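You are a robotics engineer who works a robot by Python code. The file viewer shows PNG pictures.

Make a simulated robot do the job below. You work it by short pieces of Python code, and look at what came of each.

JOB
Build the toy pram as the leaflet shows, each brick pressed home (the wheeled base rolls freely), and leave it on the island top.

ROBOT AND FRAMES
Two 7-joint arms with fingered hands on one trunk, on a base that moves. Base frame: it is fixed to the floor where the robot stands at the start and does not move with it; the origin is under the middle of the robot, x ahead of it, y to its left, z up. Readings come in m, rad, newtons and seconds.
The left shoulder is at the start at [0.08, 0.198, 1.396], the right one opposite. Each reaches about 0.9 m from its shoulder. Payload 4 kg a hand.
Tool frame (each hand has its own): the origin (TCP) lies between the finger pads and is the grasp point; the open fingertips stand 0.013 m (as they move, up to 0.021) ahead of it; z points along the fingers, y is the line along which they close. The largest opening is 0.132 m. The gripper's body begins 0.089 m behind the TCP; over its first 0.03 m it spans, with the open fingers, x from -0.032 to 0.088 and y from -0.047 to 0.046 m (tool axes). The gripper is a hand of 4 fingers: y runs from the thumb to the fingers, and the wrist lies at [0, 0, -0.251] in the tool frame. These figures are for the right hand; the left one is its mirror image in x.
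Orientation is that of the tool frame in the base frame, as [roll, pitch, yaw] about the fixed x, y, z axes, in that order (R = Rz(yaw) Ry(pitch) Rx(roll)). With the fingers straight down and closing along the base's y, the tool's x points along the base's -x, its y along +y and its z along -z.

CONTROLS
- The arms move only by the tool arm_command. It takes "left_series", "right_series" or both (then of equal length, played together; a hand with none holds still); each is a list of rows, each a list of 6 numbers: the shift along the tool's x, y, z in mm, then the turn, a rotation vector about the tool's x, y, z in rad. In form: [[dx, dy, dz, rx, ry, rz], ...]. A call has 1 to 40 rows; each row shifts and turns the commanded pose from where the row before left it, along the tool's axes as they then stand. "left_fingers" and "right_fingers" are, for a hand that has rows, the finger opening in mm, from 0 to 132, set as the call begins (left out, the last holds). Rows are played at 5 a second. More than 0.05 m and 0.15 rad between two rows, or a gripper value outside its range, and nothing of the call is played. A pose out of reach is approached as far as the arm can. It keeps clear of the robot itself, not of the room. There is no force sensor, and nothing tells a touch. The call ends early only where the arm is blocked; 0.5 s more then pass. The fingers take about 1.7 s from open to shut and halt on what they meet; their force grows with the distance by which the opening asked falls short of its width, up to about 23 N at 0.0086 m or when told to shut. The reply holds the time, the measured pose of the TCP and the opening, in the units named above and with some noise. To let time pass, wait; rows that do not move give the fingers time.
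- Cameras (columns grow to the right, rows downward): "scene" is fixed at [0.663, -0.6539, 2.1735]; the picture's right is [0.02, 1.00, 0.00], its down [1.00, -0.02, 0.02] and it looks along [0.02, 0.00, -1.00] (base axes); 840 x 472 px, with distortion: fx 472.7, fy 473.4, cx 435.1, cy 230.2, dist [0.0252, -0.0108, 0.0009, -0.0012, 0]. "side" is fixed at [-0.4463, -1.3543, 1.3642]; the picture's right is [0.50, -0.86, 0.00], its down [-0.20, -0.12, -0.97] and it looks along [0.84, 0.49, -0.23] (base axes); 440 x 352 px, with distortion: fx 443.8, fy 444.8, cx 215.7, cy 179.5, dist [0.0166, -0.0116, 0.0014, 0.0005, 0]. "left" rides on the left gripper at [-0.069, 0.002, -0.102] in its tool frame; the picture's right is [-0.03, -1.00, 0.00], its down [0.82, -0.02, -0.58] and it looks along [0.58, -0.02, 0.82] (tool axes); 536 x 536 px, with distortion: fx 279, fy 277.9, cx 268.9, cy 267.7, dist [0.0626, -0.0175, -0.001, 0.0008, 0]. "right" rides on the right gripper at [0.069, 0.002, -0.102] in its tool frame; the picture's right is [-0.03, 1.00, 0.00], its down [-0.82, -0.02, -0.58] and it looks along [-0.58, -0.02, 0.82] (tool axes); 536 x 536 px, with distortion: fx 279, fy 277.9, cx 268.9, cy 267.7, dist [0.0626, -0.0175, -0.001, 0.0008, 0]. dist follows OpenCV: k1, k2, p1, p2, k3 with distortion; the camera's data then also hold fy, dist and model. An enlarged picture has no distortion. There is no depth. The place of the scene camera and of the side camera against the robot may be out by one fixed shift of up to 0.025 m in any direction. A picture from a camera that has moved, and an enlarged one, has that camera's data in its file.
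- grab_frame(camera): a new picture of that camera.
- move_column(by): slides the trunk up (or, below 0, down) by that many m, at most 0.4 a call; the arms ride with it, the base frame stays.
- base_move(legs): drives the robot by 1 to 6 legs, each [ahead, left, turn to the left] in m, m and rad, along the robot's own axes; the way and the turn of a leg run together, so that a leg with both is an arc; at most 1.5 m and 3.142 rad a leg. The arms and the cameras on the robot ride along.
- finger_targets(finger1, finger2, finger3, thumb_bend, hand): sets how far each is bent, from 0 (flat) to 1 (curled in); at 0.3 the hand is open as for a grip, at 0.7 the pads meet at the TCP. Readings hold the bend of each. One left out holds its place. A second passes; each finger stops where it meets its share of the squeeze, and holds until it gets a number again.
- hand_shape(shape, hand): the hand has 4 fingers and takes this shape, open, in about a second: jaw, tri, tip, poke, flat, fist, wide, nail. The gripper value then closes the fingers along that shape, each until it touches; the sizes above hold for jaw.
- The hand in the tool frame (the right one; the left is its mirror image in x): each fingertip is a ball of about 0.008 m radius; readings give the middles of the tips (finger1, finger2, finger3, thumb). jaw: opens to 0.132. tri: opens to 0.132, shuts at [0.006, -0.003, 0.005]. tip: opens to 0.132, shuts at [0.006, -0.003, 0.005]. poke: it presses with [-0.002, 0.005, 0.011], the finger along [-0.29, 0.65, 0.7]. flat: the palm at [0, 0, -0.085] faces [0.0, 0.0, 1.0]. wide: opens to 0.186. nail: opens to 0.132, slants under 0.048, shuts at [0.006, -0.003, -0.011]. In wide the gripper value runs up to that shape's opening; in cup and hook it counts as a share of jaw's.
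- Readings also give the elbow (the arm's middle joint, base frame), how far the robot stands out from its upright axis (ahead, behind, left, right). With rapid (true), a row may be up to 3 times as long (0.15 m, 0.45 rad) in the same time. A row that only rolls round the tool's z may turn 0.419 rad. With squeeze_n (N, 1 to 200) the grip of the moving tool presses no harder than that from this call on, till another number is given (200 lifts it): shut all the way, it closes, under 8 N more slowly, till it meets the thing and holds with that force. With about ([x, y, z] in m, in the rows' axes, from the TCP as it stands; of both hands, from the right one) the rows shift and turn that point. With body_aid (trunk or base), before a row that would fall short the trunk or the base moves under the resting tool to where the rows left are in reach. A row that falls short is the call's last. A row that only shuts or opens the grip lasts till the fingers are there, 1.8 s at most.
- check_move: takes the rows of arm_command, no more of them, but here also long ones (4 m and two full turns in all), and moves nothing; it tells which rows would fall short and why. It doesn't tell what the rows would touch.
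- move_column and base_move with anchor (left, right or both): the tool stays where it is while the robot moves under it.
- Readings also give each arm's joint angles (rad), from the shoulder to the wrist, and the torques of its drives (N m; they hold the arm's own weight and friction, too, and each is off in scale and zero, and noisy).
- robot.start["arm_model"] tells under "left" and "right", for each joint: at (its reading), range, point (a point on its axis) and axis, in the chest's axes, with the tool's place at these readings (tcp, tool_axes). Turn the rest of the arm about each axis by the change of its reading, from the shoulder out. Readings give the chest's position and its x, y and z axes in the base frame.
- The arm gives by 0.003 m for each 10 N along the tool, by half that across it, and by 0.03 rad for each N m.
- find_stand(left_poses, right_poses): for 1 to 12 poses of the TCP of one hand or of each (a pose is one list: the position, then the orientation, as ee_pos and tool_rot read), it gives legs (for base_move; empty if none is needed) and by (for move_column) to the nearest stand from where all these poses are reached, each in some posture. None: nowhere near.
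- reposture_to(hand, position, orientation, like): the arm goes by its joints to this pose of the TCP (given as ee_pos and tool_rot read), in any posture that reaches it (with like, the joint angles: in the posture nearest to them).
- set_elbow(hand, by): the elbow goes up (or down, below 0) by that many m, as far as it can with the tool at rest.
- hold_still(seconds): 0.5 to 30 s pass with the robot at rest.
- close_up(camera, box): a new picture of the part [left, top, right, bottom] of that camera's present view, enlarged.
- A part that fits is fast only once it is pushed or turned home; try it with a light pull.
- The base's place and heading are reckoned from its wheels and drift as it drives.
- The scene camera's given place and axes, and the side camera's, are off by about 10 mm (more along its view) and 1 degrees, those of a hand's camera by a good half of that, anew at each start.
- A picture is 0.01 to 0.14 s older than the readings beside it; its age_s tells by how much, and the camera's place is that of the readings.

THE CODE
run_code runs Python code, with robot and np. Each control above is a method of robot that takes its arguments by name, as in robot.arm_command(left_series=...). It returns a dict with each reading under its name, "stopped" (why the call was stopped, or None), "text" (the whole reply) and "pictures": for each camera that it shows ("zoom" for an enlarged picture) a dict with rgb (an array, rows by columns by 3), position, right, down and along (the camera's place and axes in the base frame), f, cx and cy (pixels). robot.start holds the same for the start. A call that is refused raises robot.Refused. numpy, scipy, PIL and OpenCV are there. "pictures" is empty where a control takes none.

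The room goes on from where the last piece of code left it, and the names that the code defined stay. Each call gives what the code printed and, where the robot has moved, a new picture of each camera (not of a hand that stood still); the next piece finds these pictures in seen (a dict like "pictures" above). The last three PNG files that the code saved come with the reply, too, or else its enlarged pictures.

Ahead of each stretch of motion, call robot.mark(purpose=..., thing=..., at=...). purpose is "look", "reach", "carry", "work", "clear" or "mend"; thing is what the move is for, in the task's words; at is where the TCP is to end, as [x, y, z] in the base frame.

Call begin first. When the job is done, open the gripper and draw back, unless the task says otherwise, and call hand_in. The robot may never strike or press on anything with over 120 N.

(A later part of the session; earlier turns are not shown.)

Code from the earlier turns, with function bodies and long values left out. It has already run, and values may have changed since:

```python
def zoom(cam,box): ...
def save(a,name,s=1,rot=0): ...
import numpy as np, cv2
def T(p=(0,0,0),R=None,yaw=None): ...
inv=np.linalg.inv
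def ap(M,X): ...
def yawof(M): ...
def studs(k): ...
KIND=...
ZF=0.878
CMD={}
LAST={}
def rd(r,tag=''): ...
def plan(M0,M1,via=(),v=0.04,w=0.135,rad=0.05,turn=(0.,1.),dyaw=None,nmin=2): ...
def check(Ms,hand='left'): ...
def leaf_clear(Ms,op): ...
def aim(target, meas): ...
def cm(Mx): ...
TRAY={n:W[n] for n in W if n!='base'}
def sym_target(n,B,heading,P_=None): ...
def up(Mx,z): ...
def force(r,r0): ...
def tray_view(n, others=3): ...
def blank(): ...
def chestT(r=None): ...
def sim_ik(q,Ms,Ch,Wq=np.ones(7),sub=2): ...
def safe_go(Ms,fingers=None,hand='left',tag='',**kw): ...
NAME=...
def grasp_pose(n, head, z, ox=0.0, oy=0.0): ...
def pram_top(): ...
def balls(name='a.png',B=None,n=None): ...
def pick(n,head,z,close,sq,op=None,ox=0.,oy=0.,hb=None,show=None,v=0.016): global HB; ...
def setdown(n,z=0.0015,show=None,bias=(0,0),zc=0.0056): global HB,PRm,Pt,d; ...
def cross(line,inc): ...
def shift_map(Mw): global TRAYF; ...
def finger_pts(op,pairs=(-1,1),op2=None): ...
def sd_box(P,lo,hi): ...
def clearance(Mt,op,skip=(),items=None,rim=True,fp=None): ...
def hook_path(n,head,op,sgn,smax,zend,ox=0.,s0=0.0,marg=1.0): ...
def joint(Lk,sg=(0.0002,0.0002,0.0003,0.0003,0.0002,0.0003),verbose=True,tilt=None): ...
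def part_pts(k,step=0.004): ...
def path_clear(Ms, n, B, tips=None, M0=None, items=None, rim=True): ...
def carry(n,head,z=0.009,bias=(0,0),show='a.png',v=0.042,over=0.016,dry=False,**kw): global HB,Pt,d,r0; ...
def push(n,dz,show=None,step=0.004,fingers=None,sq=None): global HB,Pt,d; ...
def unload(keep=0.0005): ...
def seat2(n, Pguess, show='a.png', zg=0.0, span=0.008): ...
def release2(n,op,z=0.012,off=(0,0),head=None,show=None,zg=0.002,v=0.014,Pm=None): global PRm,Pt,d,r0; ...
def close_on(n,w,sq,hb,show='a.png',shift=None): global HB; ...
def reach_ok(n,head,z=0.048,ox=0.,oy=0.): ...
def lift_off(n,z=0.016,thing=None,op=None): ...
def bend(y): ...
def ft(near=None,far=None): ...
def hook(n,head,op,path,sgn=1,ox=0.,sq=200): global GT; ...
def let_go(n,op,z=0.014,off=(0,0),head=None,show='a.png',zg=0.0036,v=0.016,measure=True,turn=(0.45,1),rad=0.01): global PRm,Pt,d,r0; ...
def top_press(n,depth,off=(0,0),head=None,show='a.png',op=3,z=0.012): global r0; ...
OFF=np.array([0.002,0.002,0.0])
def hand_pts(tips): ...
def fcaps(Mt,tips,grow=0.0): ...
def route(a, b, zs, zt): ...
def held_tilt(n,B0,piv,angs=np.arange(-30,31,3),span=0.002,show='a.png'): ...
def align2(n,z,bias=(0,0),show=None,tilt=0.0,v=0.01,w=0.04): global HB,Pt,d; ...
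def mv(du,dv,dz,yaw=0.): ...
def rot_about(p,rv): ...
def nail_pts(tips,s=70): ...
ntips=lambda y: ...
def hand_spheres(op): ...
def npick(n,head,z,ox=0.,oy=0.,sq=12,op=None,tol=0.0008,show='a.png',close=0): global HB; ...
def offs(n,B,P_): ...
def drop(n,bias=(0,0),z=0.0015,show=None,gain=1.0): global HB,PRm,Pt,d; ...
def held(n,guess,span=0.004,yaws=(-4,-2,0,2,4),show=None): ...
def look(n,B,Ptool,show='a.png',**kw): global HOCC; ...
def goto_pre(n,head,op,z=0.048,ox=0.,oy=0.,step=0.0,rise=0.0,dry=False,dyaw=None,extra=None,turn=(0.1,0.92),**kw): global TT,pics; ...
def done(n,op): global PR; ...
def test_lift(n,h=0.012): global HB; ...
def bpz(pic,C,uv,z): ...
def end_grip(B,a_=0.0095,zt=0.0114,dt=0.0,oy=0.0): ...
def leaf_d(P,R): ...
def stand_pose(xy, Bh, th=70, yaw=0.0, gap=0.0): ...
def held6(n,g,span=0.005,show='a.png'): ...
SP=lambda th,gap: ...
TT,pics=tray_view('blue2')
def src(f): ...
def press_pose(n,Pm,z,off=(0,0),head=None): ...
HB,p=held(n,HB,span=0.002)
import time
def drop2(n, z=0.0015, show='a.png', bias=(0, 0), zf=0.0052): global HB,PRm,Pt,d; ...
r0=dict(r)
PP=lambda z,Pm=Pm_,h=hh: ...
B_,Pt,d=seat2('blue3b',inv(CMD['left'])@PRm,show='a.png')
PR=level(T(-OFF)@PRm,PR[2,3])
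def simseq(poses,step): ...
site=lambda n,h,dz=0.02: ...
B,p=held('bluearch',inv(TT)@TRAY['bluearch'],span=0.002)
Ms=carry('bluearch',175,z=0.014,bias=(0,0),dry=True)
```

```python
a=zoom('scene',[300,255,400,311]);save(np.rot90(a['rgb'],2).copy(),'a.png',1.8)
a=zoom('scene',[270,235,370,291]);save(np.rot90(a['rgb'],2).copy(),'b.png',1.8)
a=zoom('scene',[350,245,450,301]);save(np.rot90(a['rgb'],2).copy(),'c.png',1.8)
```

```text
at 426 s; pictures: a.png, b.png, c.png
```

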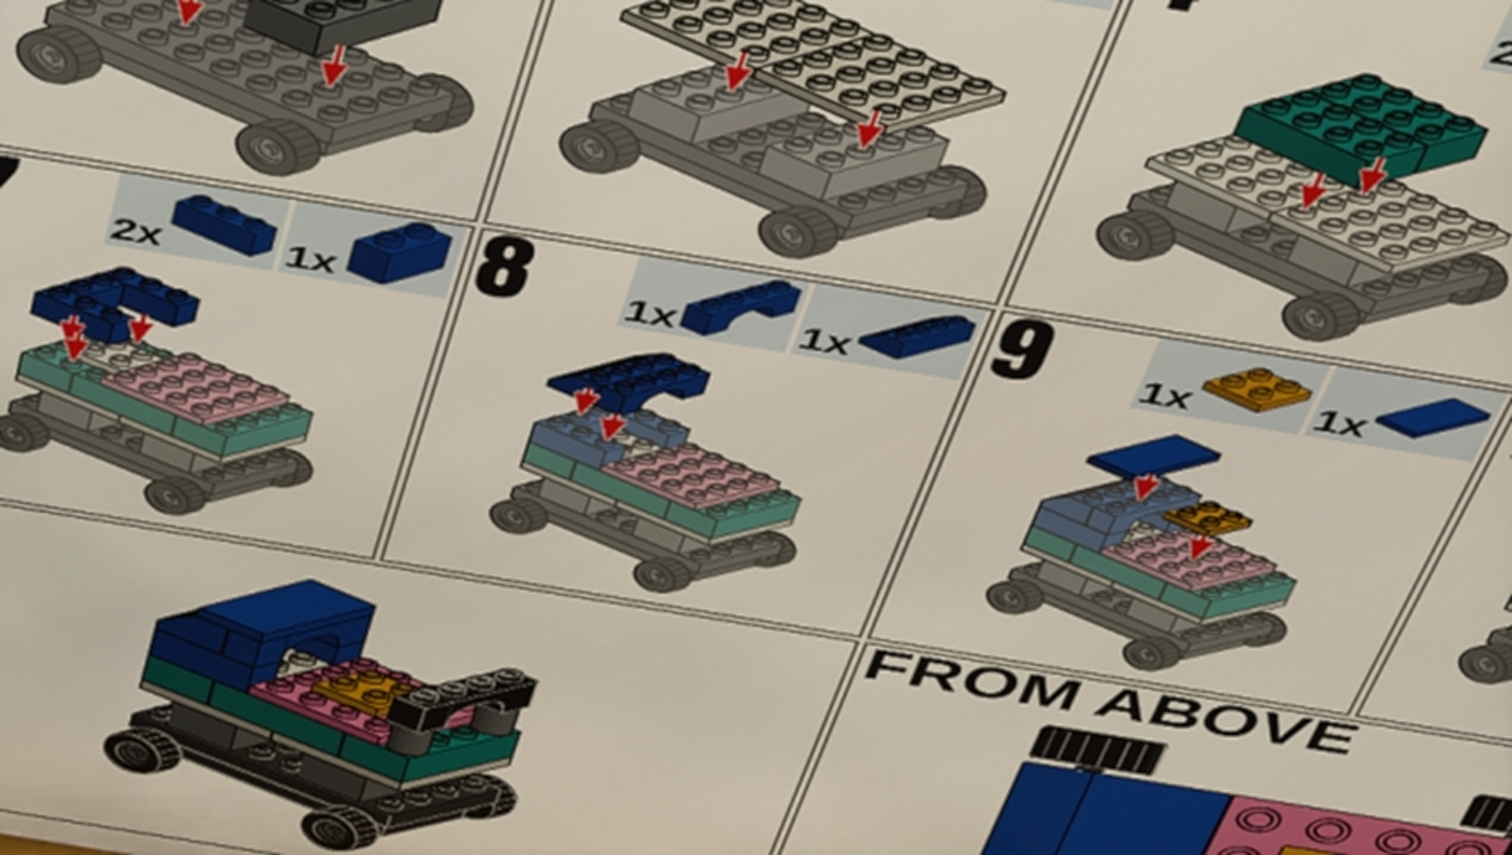

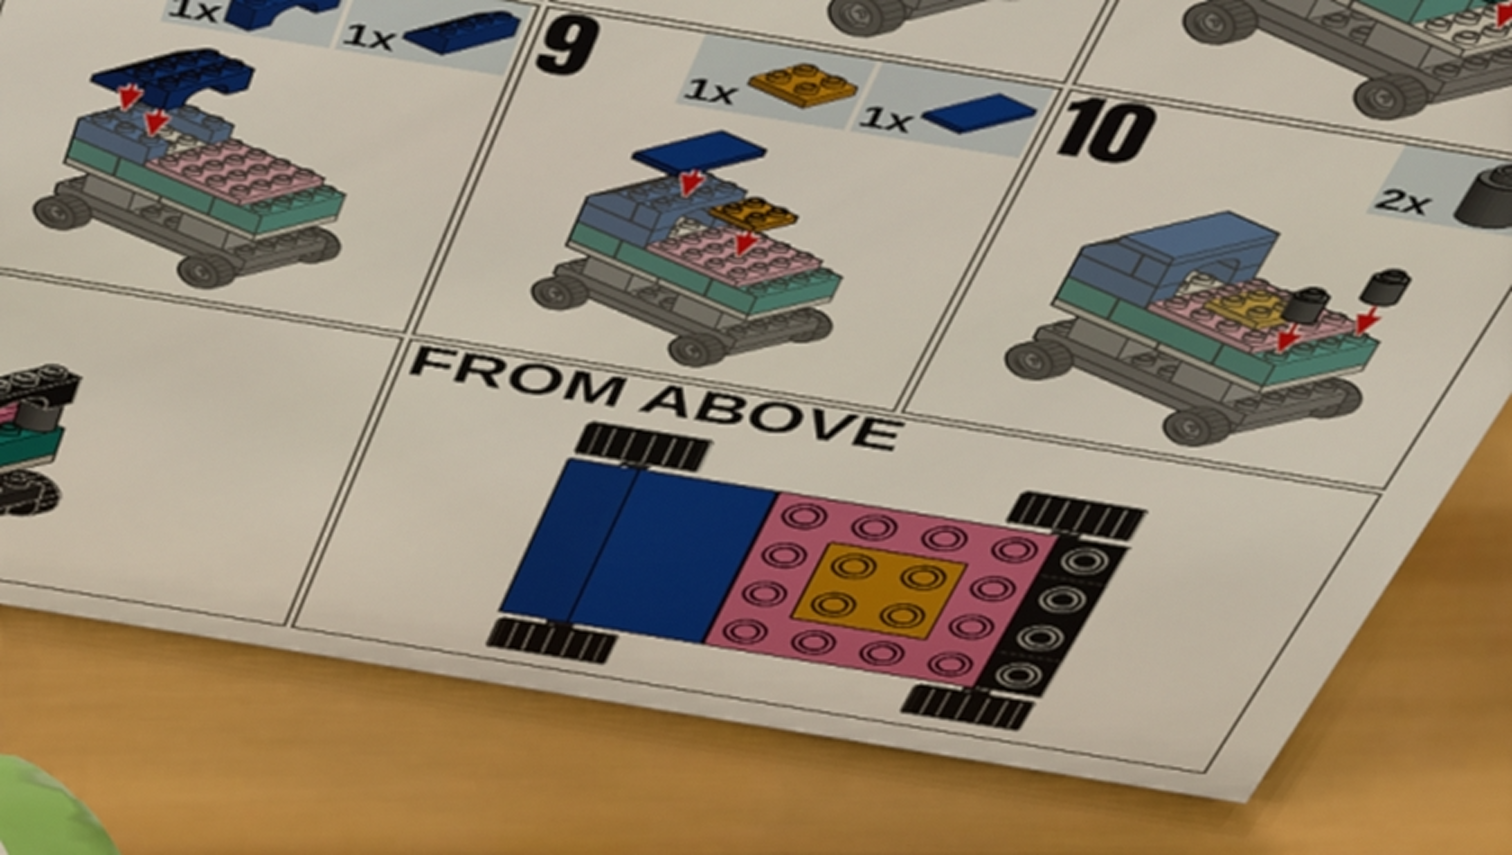

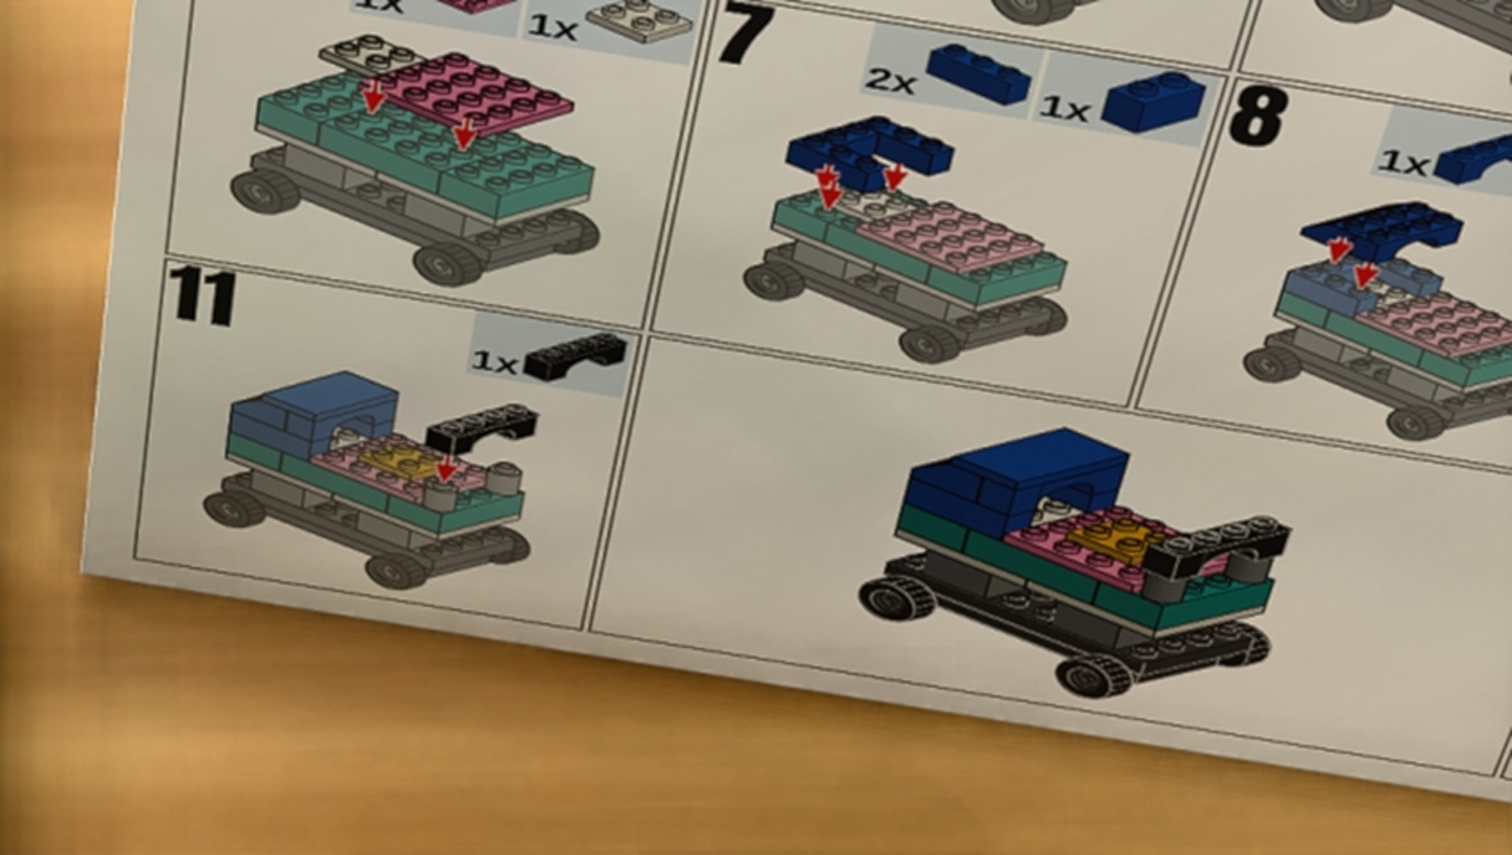

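```python
r=align2('bluearch',0.0062,bias=(0,0),tilt=0.7,show='a.png');print(np.round(d*1000,2),r['left_fingertips'],force(r,r0))
```

```text
align rows 2 t 427.8 err [-0.7  1.   3.3] open 9.4 
held bluearch score 0.65 fit 0.38 N 232 pos [ 4.  -0.7 16. ] vs guess [ 0.3  0.1 -0.4  3.8 -3.1  0.6]
pram 0.65 fit 0.43/1935 sd [0.08 0.06 0.07] | OFF mm [-0.21  0.16  5.33] mrad [ 3.6  0.6 -2.3]
   JOINT mm [-0.29  0.6   5.72] mrad [11.2  1.7 -2.2]
[-0.25  0.38  5.53  7.42  1.14 -2.24] [[-0.0182, 0.0121, -0.0116], [0.0178, 0.0119, -0.0109], [0.0178, -0.013, -0.011], [-0.0195, -0.0134, -0.0112]] -1.0
at 428 s; pictures: scene, left, side, a.png
```

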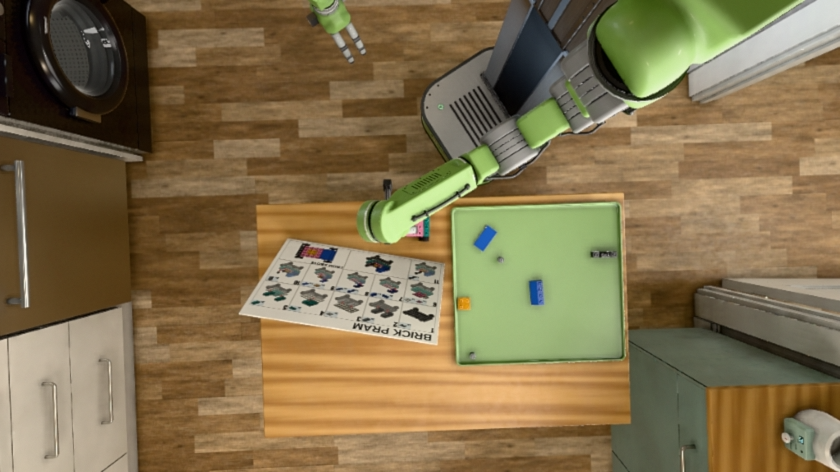

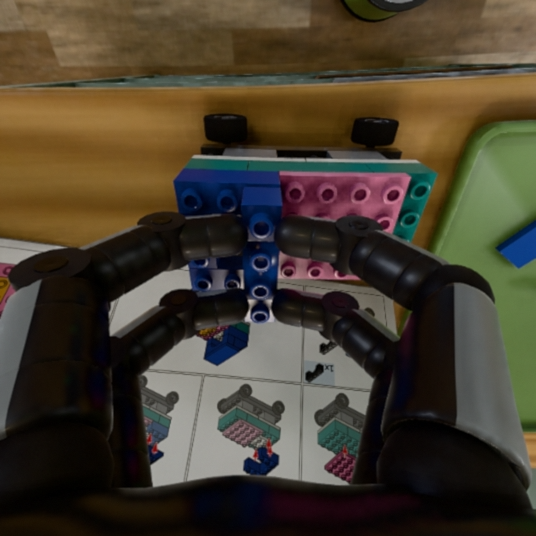

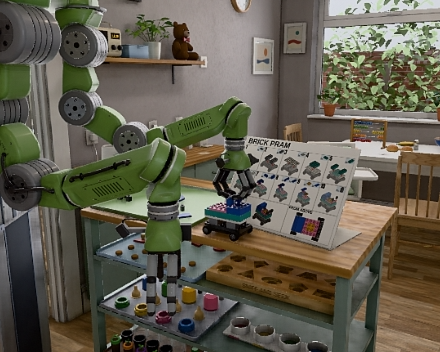

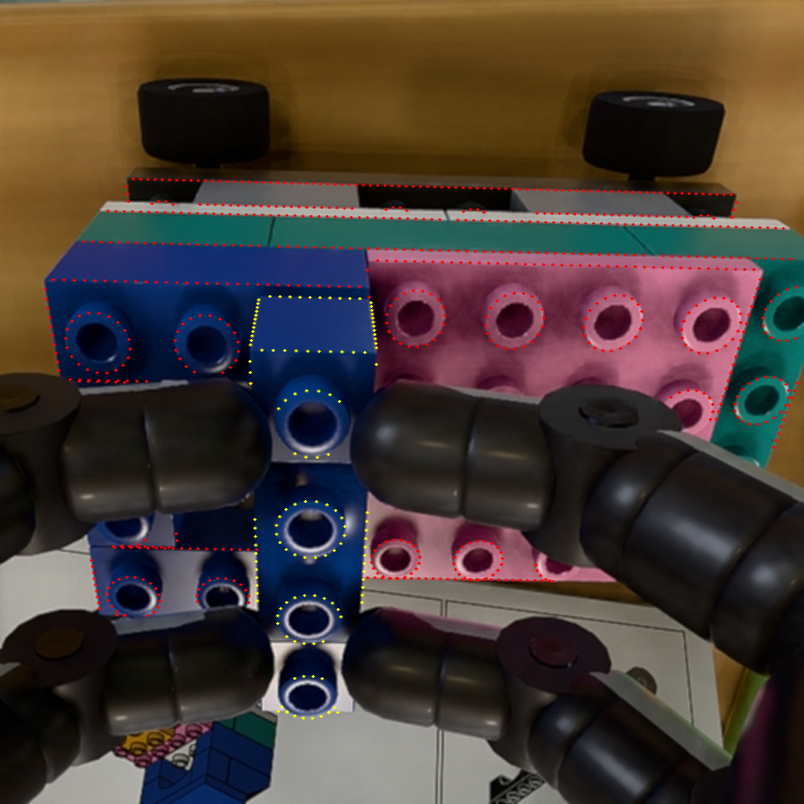

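```python
r=drop('bluearch',z=0.0015,show='a.png')
if d[2]<0.0038 and np.abs(d[:2]).max()<0.0008:
    r=push('bluearch',0.0095,show='a.png',fingers=0,sq=20);print(np.round(d*1000,2))
```

```text
set down rows 3 t 428.5 err [-1.3  1.5  5.1] open 9.5 
held bluearch score 0.66 fit 0.41 N 238 pos [ 3.9 -0.8 15.8] vs guess [ 0.3  0.2 -0.3 11.4 -3.   1.1]
pram 0.66 fit 0.43/1934 sd [0.08 0.06 0.07] | OFF mm [ 0.1  -0.29  3.04] mrad [ 4.2 -8.1 -1.7]
   JOINT mm [0.02 0.22 3.49] mrad [12.  -6.5 -1.5]
 F 2.3 [ 0.06 -0.03  3.26  8.09 -7.31 -1.61]
push rows 3 t 429.4 err [-1.7  0.  11.4] open 10.3 
 F 14.6 [[-0.0182, 0.0121, -0.0116], [0.0178, 0.0119, -0.0109], [0.0178, -0.013, -0.011], [-0.0195, -0.0134, -0.0112]]
held bluearch score 0.64 fit 0.52 N 235 pos [ 3.9 -0.8 15.4] vs guess [ 0.3 -0.   0.1  4.9 -4.4 -0.3]
pram 0.65 fit 0.45/1919 sd [0.08 0.06 0.07] | OFF mm [ 0.08 -0.22 -0.01] mrad [-4.4 -1.7  2.8]
   JOINT mm [0.07 0.66 0.82] mrad [10.2 -2.9  2.8]
 give/roll [  0.7   0.6  -7.3   7.7 -10.7  -2.9]
[ 0.08  0.22  0.4   2.9  -2.33  2.77]
at 429 s; pictures: scene, left, side, a.png
```

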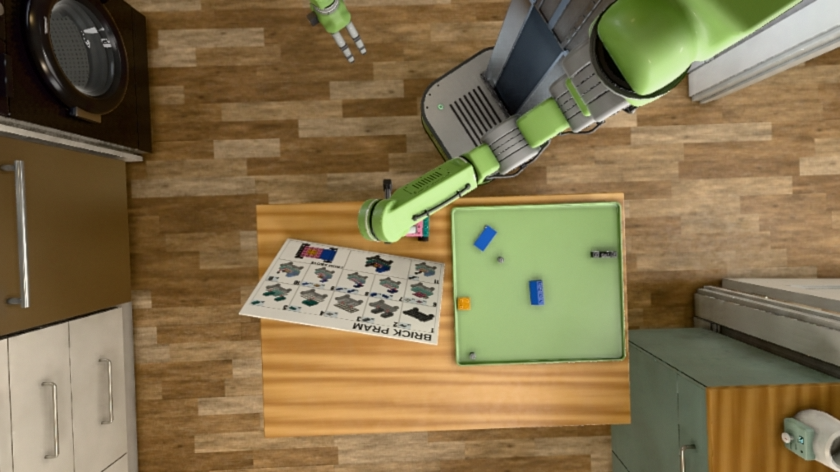

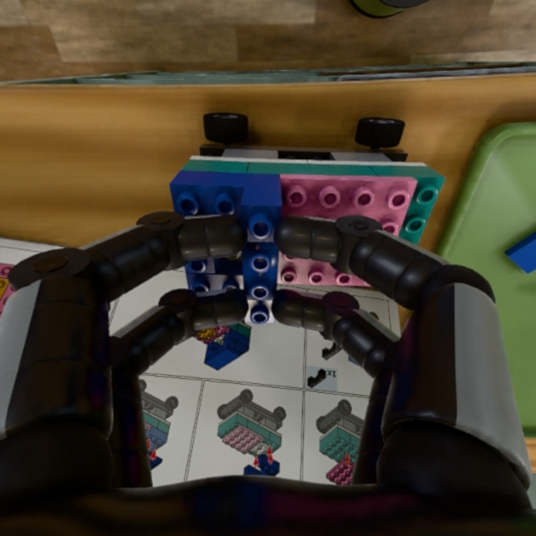

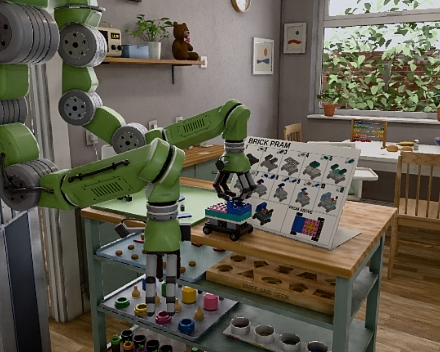

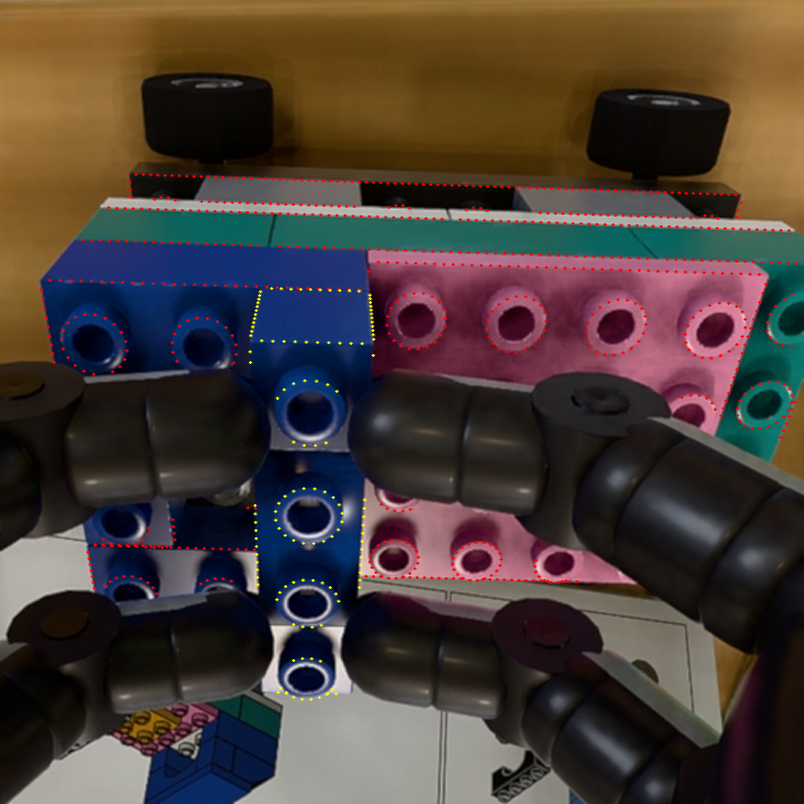

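```python
r=done('bluearch',17)
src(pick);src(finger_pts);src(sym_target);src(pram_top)
n='slope';print(studs(KIND[n]))
NAIL=False
Ms=goto_pre(n,91,84,z=0.050,ox=-0.016,rise=1,dry=True);print(check(Ms,'left')[:80])
jt=lambda y:[[-0.018,y,0.005],[0.018,y,0.005],[0.018,-y,0.005],[-0.018,-y,0.005]]
print(path_clear(Ms,None,None,tips=jt(0.05)),path_clear(Ms,None,None,tips=jt(0.03)))
print(clearance(grasp_pose(n,91,0.0165,-0.016),0.084,skip=(n,)))
print('studs in tool',ap(inv(grasp_pose(n,91,0.0165,-0.016))@TRAY[n],np.c_[studs(KIND[n]),np.zeros(4)]))
```

```text
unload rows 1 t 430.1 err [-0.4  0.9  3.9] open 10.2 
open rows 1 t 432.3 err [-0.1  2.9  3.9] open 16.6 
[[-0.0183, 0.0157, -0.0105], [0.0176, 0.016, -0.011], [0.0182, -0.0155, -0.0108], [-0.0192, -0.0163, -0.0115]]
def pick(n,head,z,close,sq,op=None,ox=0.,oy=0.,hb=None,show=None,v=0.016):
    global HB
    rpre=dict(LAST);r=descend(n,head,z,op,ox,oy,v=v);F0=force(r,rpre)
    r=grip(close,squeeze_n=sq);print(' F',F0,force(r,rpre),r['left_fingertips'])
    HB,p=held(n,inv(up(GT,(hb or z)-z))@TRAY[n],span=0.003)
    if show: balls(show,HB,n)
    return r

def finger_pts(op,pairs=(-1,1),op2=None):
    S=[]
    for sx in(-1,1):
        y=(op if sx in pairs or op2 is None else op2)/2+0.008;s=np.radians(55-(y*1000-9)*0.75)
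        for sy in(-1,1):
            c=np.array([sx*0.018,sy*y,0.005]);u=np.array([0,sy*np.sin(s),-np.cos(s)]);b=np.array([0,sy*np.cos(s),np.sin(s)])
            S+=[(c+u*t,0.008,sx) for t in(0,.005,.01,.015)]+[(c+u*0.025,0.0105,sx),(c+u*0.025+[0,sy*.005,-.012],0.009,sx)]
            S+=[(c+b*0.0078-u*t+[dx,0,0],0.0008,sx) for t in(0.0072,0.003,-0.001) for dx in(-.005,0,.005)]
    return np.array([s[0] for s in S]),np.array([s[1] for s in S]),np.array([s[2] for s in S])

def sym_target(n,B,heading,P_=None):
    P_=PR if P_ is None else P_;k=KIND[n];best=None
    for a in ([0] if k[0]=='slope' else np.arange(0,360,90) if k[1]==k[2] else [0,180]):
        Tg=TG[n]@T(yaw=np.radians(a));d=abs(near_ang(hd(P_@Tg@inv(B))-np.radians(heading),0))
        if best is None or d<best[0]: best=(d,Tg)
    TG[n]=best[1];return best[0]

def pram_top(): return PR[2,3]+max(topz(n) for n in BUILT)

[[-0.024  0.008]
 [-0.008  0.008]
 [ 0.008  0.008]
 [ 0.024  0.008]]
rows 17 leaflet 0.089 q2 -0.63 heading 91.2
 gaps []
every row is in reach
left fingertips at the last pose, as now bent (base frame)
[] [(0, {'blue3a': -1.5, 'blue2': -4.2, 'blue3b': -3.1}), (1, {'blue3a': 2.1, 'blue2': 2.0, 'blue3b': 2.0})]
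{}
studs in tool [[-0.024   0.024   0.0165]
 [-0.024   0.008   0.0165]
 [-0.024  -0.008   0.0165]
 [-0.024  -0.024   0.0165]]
at 432 s; pictures: scene, left, side
```

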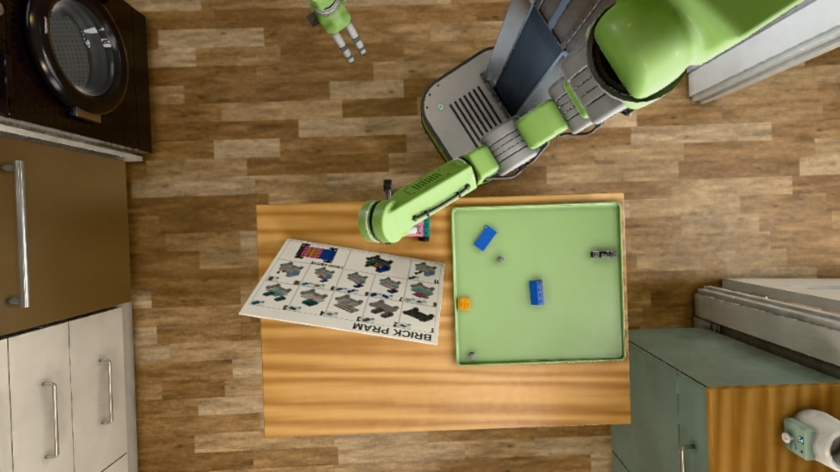

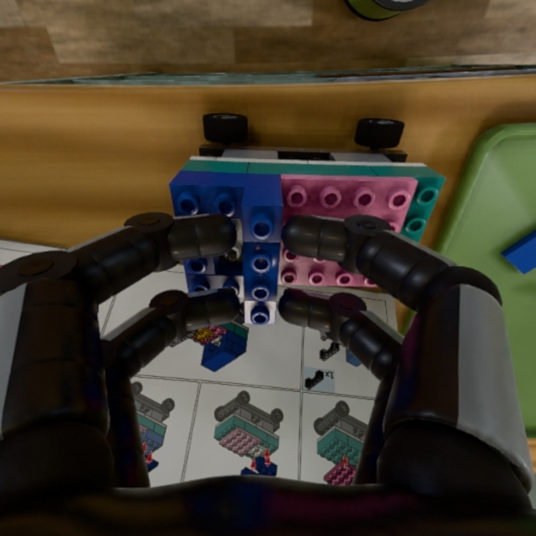

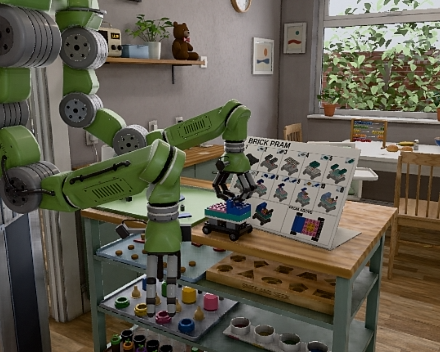

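```python
def q2list(Ms): return np.round(sim_ik(LAST['left_joint angles'],[T(LAST['left_ee_pos']-CMD['left'][:3,3])@m for m in Ms],chestT())[:,1],2)
print(LAST['left_joint angles']);print(q2list(Ms));print(np.round([m[:3,3] for m in Ms],3))
pre=cm(grasp_pose('slope',91,0.050,-0.016));P0=[up(CMD['left'],x) for x in(0.010,0.026)];a=P0[-1][:3,3];b=pre[:3,3]
for via,turn in (([[a[0]+0.01,a[1]+0.01,a[2]+0.02],[0.76,-0.60,1.04],[b[0],b[1],0.95]],(0.1,0.92)),([[a[0]+0.01,a[1]+0.01,a[2]+0.02],[0.76,-0.60,1.04],[b[0],b[1],0.95]],(0.0,0.6)),([[a[0]+0.01,a[1]+0.01,a[2]+0.02],[0.74,-0.62,1.03],[b[0],b[1],0.95]],(0.0,0.5))):
    M2=P0+plan(P0[-1],pre,via,rad=0.06,turn=turn);print(len(M2),q2list(M2),leaf_clear(M2,0.084),path_clear(M2[1:],None,None,tips=jt(0.05),M0=M2[0]))
```

```text
[-0.026, -0.106, 0.874, 1.175, 2.135, 2.524, 1.587]
[-0.1  -0.11 -0.12 -0.17 -0.3  -0.39 -0.48 -0.55 -0.61 -0.63 -0.62 -0.59 -0.54 -0.47 -0.39 -0.32 -0.31]
[[ 0.664 -0.772  0.991]
 [ 0.664 -0.772  1.003]
 [ 0.664 -0.772  1.012]
 [ 0.671 -0.76   1.03 ]
 [ 0.688 -0.726  1.036]
 [ 0.704 -0.695  1.036]
 [ 0.72  -0.664  1.036]
 [ 0.735 -0.633  1.036]
 [ 0.752 -0.603  1.034]
 [ 0.769 -0.573  1.028]
 [ 0.787 -0.546  1.017]
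 [ 0.806 -0.521  1.003]
 [ 0.825 -0.496  0.987]
 [ 0.844 -0.471  0.972]
 [ 0.864 -0.445  0.955]
 [ 0.876 -0.43   0.94 ]
 [ 0.877 -0.429  0.932]]
17 [-0.1  -0.12 -0.13 -0.19 -0.3  -0.39 -0.47 -0.53 -0.57 -0.59 -0.58 -0.55 -0.51 -0.45 -0.37 -0.32 -0.31] 0.08567011800872043 []
20 [-0.1  -0.12 -0.13 -0.17 -0.25 -0.32 -0.39 -0.45 -0.5  -0.55 -0.59 -0.61 -0.63 -0.63 -0.59 -0.54 -0.46 -0.38 -0.32 -0.31] 0.06699427923323896 []
21 [-0.1  -0.12 -0.13 -0.17 -0.23 -0.3  -0.36 -0.42 -0.48 -0.53 -0.57 -0.61 -0.63 -0.65 -0.64 -0.6  -0.54 -0.47 -0.37 -0.32 -0.31] 0.05865691591181529 []
at 432 s; pictures: none, as the robot has not moved
```

```python
best=None
for vx,vy in ((0.76,-0.60),(0.78,-0.62),(0.80,-0.63),(0.81,-0.61)):
  for turn in ((0.1,0.92),(0.35,0.95)):
    via=[[a[0]+0.008,a[1]+0.008,a[2]+0.02],[vx,vy,1.04],[b[0],b[1],0.95]]
    M2=P0+plan(P0[-1],pre,via,rad=0.06,turn=turn);q2=q2list(M2).min();lc=leaf_clear(M2,0.084);print(vx,vy,turn,len(M2),q2,round(lc,3))
    if lc>0.04 and (best is None or q2>best[0]+0.02): best=(q2,M2,lc)
q2,M2,lc=best;print(q2,lc,path_clear(M2[1:],None,None,tips=jt(0.05),M0=M2[0]))
assert q2>-0.58
robot.mark(purpose='reach',thing=NAME['slope'],at=[float(v) for v in up(pre,-0.0335)[:3,3]])
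r=safe_go(M2,fingers=84,tag='pre slope',squeeze_n=200);TT,pics=tray_view('slope');print(r['left_fingertips'],r['left_joint angles'])
B,p=held('slope',inv(TT)@TRAY['slope'],span=0.002);balls('a.png',B,'slope');print(np.round(B[:3,0],3),np.round(B[:3,2],3))
```

```text
0.76 -0.6 (0.1, 0.92) 17 -0.59 0.086
0.76 -0.6 (0.35, 0.95) 20 -0.56 0.077
0.78 -0.62 (0.1, 0.92) 17 -0.48 0.067
0.78 -0.62 (0.35, 0.95) 20 -0.46 0.057
0.8 -0.63 (0.1, 0.92) 17 -0.41 0.052
0.8 -0.63 (0.35, 0.95) 20 -0.39 0.042
0.81 -0.61 (0.1, 0.92) 17 -0.41 0.056
0.81 -0.61 (0.35, 0.95) 20 -0.39 0.044
-0.41 0.052263035697381506 []
pre slope rows 17 t 436.7 err [-3.   1.8  0.6] open 82.6 
tray view ['slope', 'yellow'] score 0.63 fit 0.51 true-cmd [-2.4 -0.3  0.2] [ 2.2  4.9 -1.3] part moved [-0.  -0.  -1.9]
[[-0.0178, 0.0506, 0.005], [0.0173, 0.0504, 0.005], [0.0182, -0.05, 0.0051], [-0.0179, -0.0489, 0.0059]] [0.99, -0.318, 1.199, 0.778, 2.47, 2.032, -0.581]
held slope score 0.63 fit 0.31 N 435 pos [-14.5  -0.2  49.9] vs guess [-0.  -0.1  0.2 -8.   2.1 -0.5]
[ 0.004 -1.     0.004] [-0.003 -0.004 -1.   ]
at 437 s; pictures: scene, left, side, n.png, a.png
```

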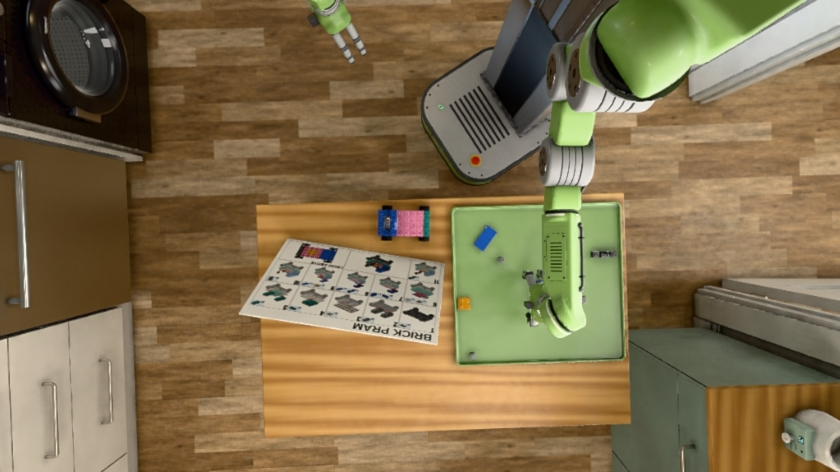

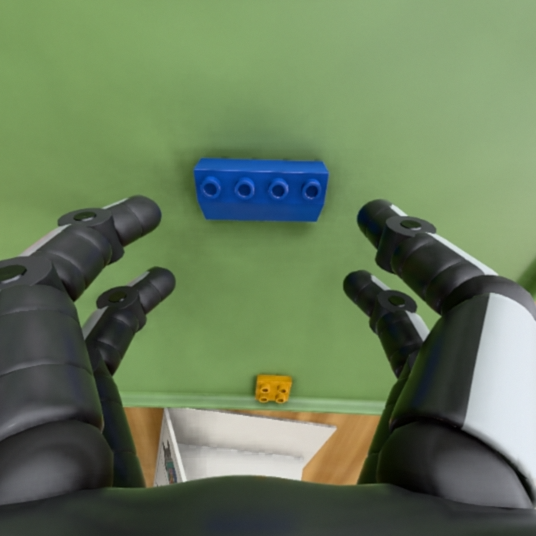

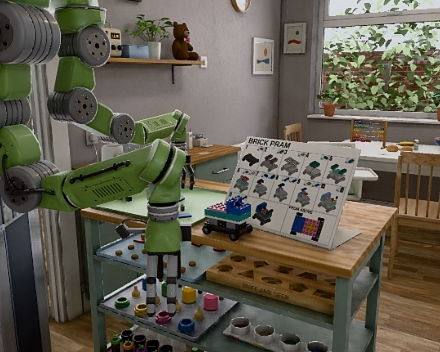

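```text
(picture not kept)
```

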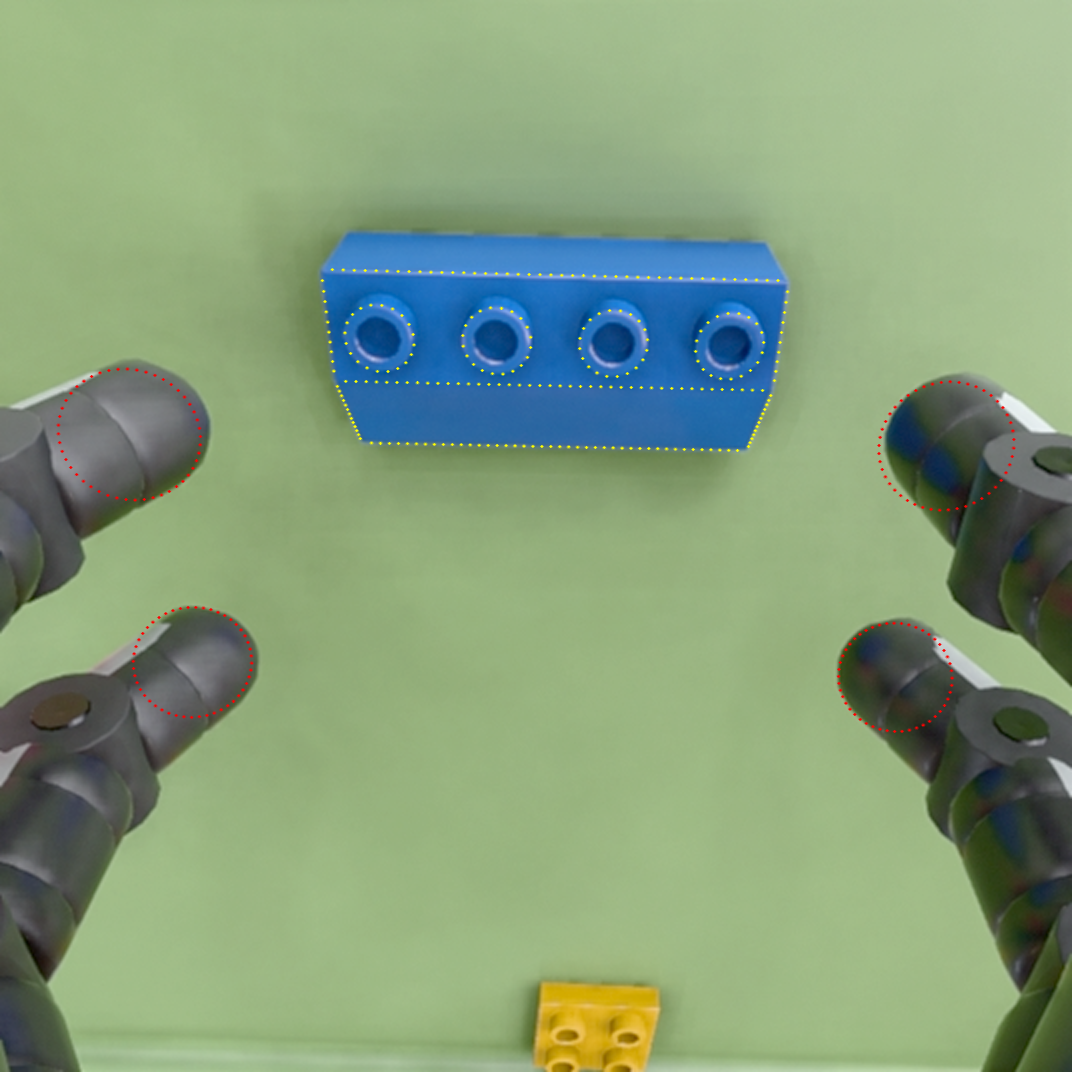

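```python
r=pick('slope',91,0.0165,46,14,op=80,ox=-0.016,show='a.png')
test_lift('slope');print(np.round(HB[:3,3]*1000,1))
```

```text
down rows 5 t 438.7 err [-1.5  1.9  2.1] open 79.2 
grip 46 rows 1 t 440.0 err [-1.4  1.9  2.2] open 43.0 
 F -0.1 0.3 [[-0.0186, 0.0369, -0.0015], [0.0175, 0.0173, -0.006], [0.0179, -0.0165, -0.0058], [-0.0178, -0.0376, -0.0023]]
held slope score 0.51 fit 0.35 N 404 pos [-14.5  -1.2  14. ] vs guess [  1.2  -1.5   2.5 -19.7 -34.7  -6. ]
lift rows 3 t 441.1 err [-3.7  2.2  1.5] open 41.6 
[[-0.018, 0.0367, -0.0042], [0.0171, 0.0222, -0.0073], [0.0179, -0.022, -0.0064], [-0.0179, -0.0382, -0.0039]]
sunk? [(-0.002, 0.53), (0, 0.48), (0.002, 0.41), (0.005, 0.23), (0.008, 0.14), (0.011, 0.1)]
held slope score 0.52 fit 0.31 N 396 pos [-14.6  -1.4  11. ] vs guess [-0.2  0.3  1.   5.3 -4.9  1.9]
 up [-0.015  0.04  -0.999]
Traceback (most recent call last):
  File "code224", line 2, in <module>
    test_lift('slope');print(np.round(HB[:3,3]*1000,1))
    ~~~~~~~~~^^^^^^^^^
  File "code165", line 7, in test_lift
    assert abs(B[2,3]-HB[2,3])<0.002,'not held';HB=B
           ^^^^^^^^^^^^^^^^^^^^^^^^^
AssertionError: not held
at 441 s; pictures: scene, left, side, a.png
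```

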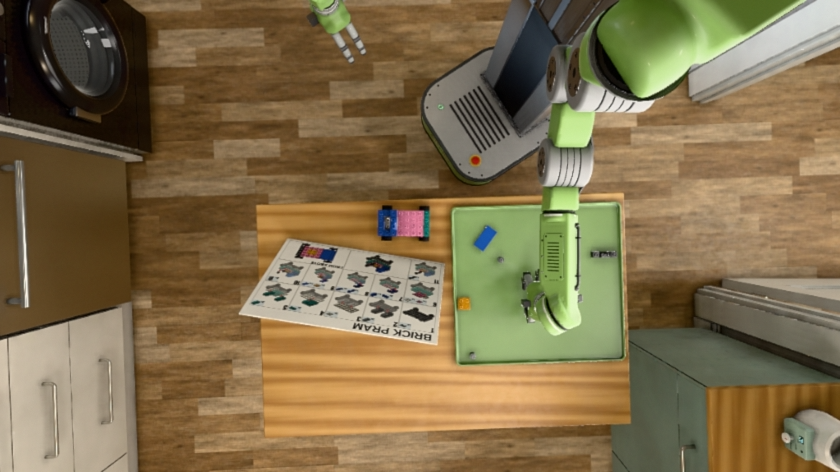

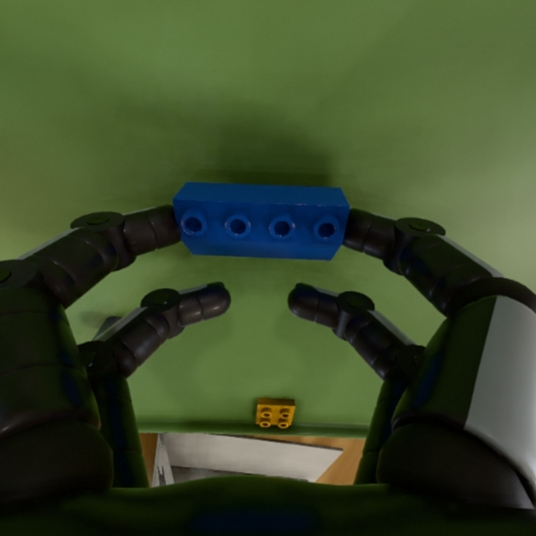

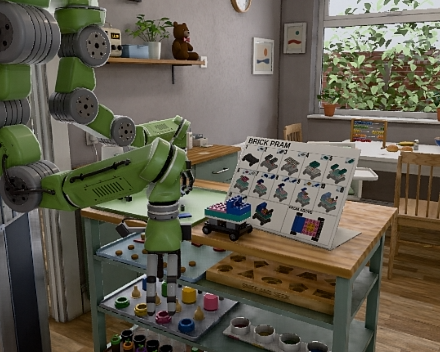

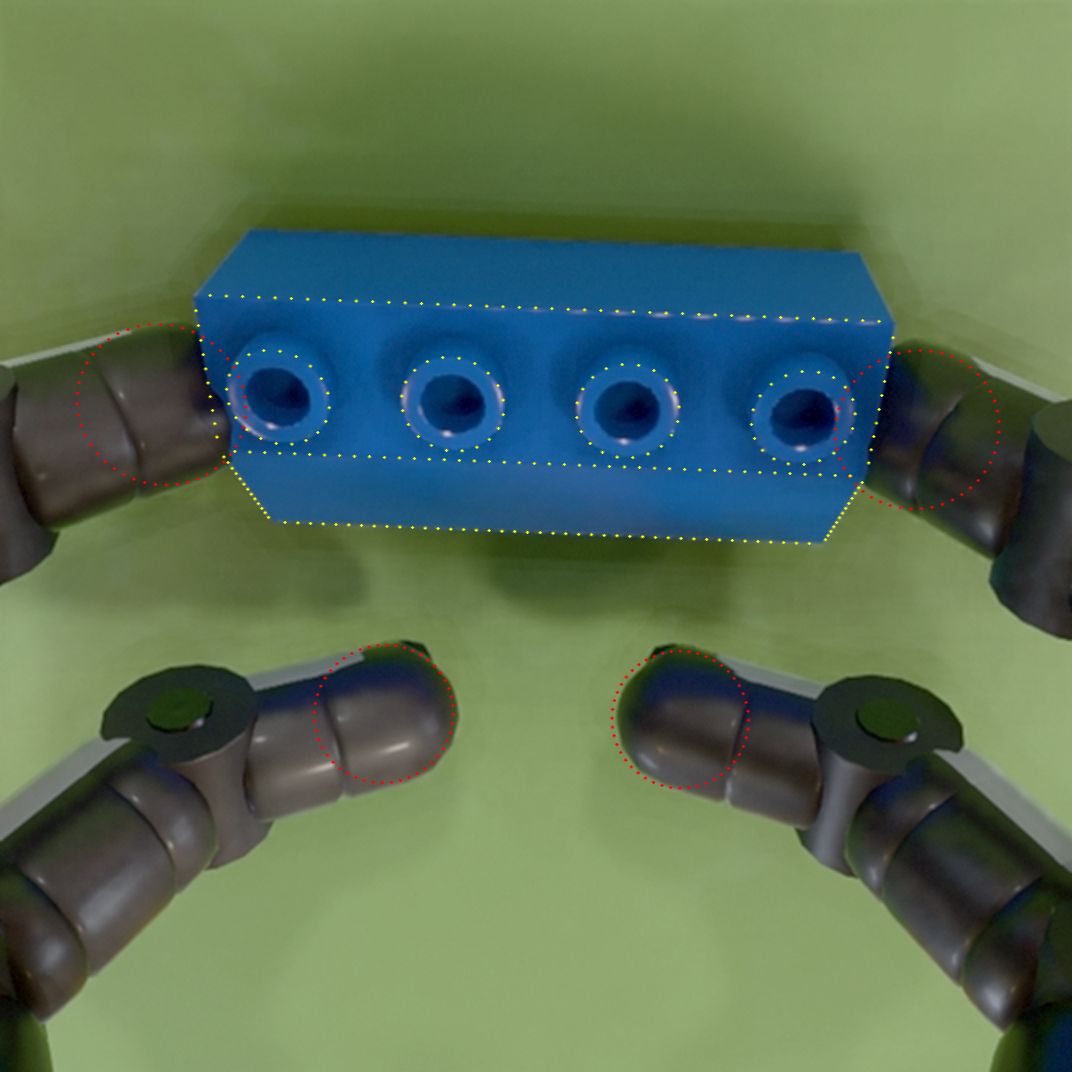

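```python
n='slope';g=HB.copy();g[2,3]=0.011
for k in range(2):
    B,p=held(n,g,span=0.003);g=B;print(np.round(B[:3,2],3),np.round(B[:3,0],3))
    if k==0: time.sleep(1.5)
HB=B
r=robot.hold_still(seconds=0.5);rd(r,'hold');print(r['left_fingertips'],r['left_opening'])
B,p=held(n,HB,span=0.003);HB=B;balls('a.png',HB,n)
```

```text
held slope score 0.53 fit 0.29 N 393 pos [-14.6  -1.4  11. ] vs guess [ 0.2  0.2  0.   5.2 -4.6  1.4]
[-0.015  0.039 -0.999] [ 0.004 -0.999 -0.039]
held slope score 0.53 fit 0.28 N 394 pos [-14.6  -1.4  11. ] vs guess [ 0.  -0.  -0.   0.1 -0.4  0.5]
[-0.015  0.04  -0.999] [ 0.004 -0.999 -0.04 ]
[[-0.018, 0.0367, -0.0042], [0.0177, 0.0265, -0.0057], [0.0181, -0.0269, -0.0066], [-0.0188, -0.0368, -0.0032]] 0.0563
held slope score 0.55 fit 0.33 N 392 pos [-14.6  -0.3  11.4] vs guess [-1.1 -0.  -0.4 -0.  12.8  0. ]
at 442 s; pictures: scene, left, side, a.png
```

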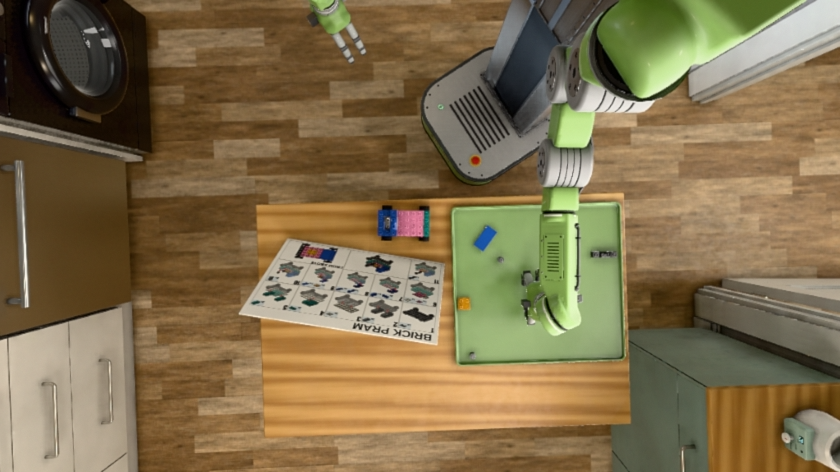

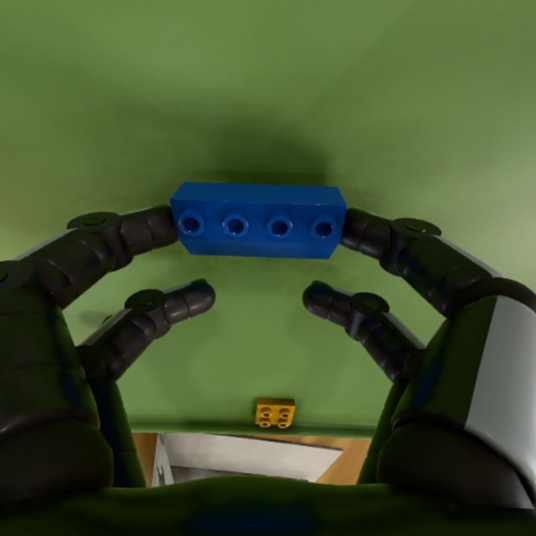

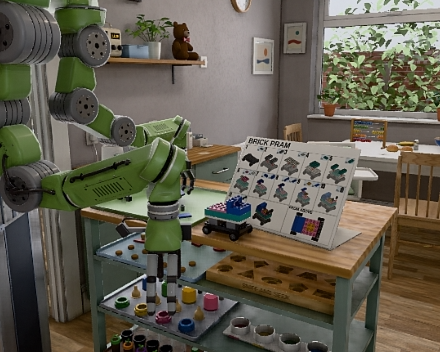

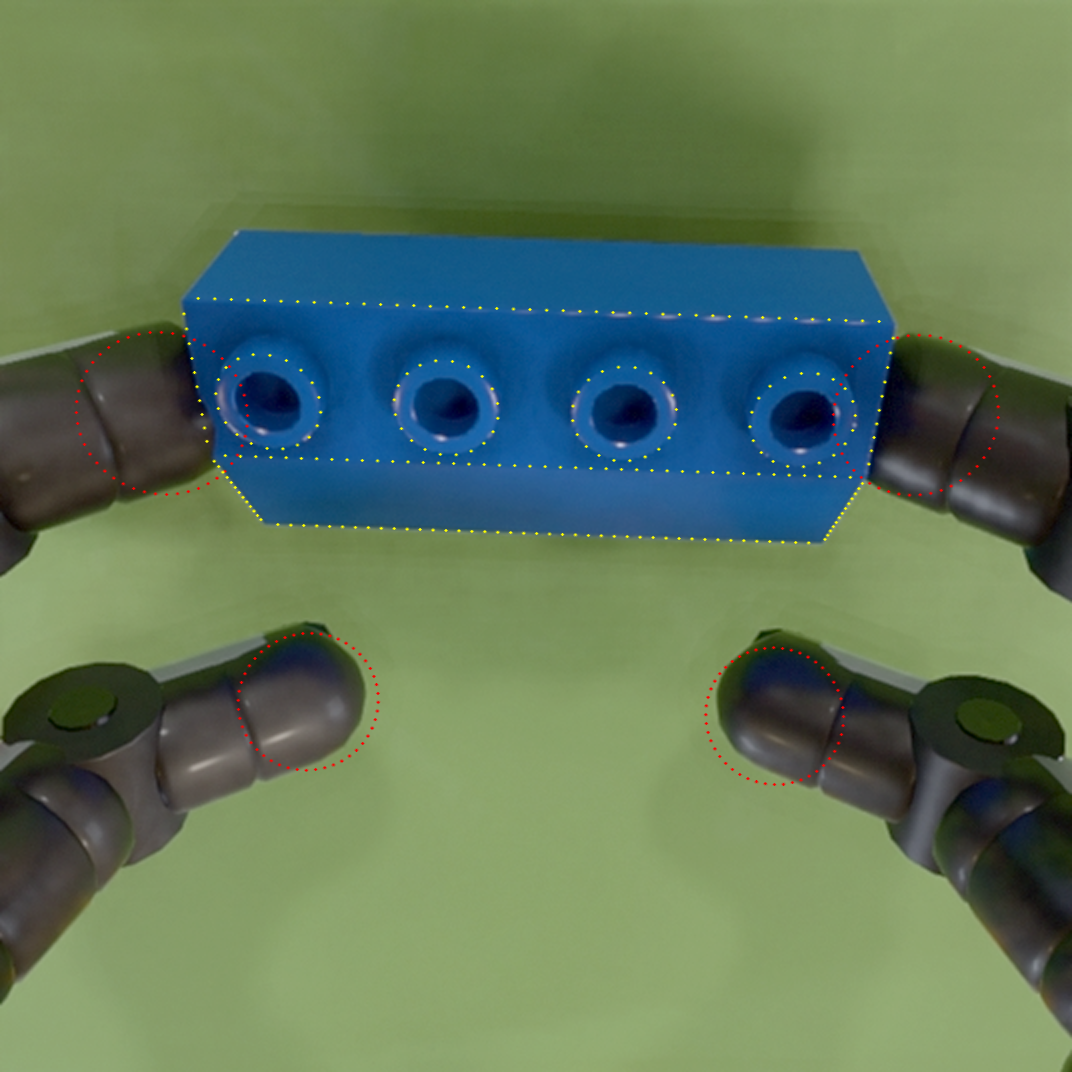

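```python
r=robot.hold_still(seconds=1.2);rd(r,'hold');print(r['left_fingertips'],r['left_opening'],r['left_bend'])
B,p=held(n,HB,span=0.003);HB=B;print(np.round(B[:3,2],3));blank()
```

```text
[[-0.0184, 0.0368, -0.0053], [0.0178, 0.0187, -0.0086], [0.0184, -0.0192, -0.0087], [-0.0186, -0.0367, -0.004]] 0.0434 [0.54, 0.68, 0.68, 0.4]
held slope score 0.56 fit 0.32 N 375 pos [-14.6   0.2  10.3] vs guess [-0.4 -0.   1.2 -0.1  7.2  0.7]
[-0.015  0.02  -1.   ]
at 443 s; pictures: scene, left, side, n.png
```

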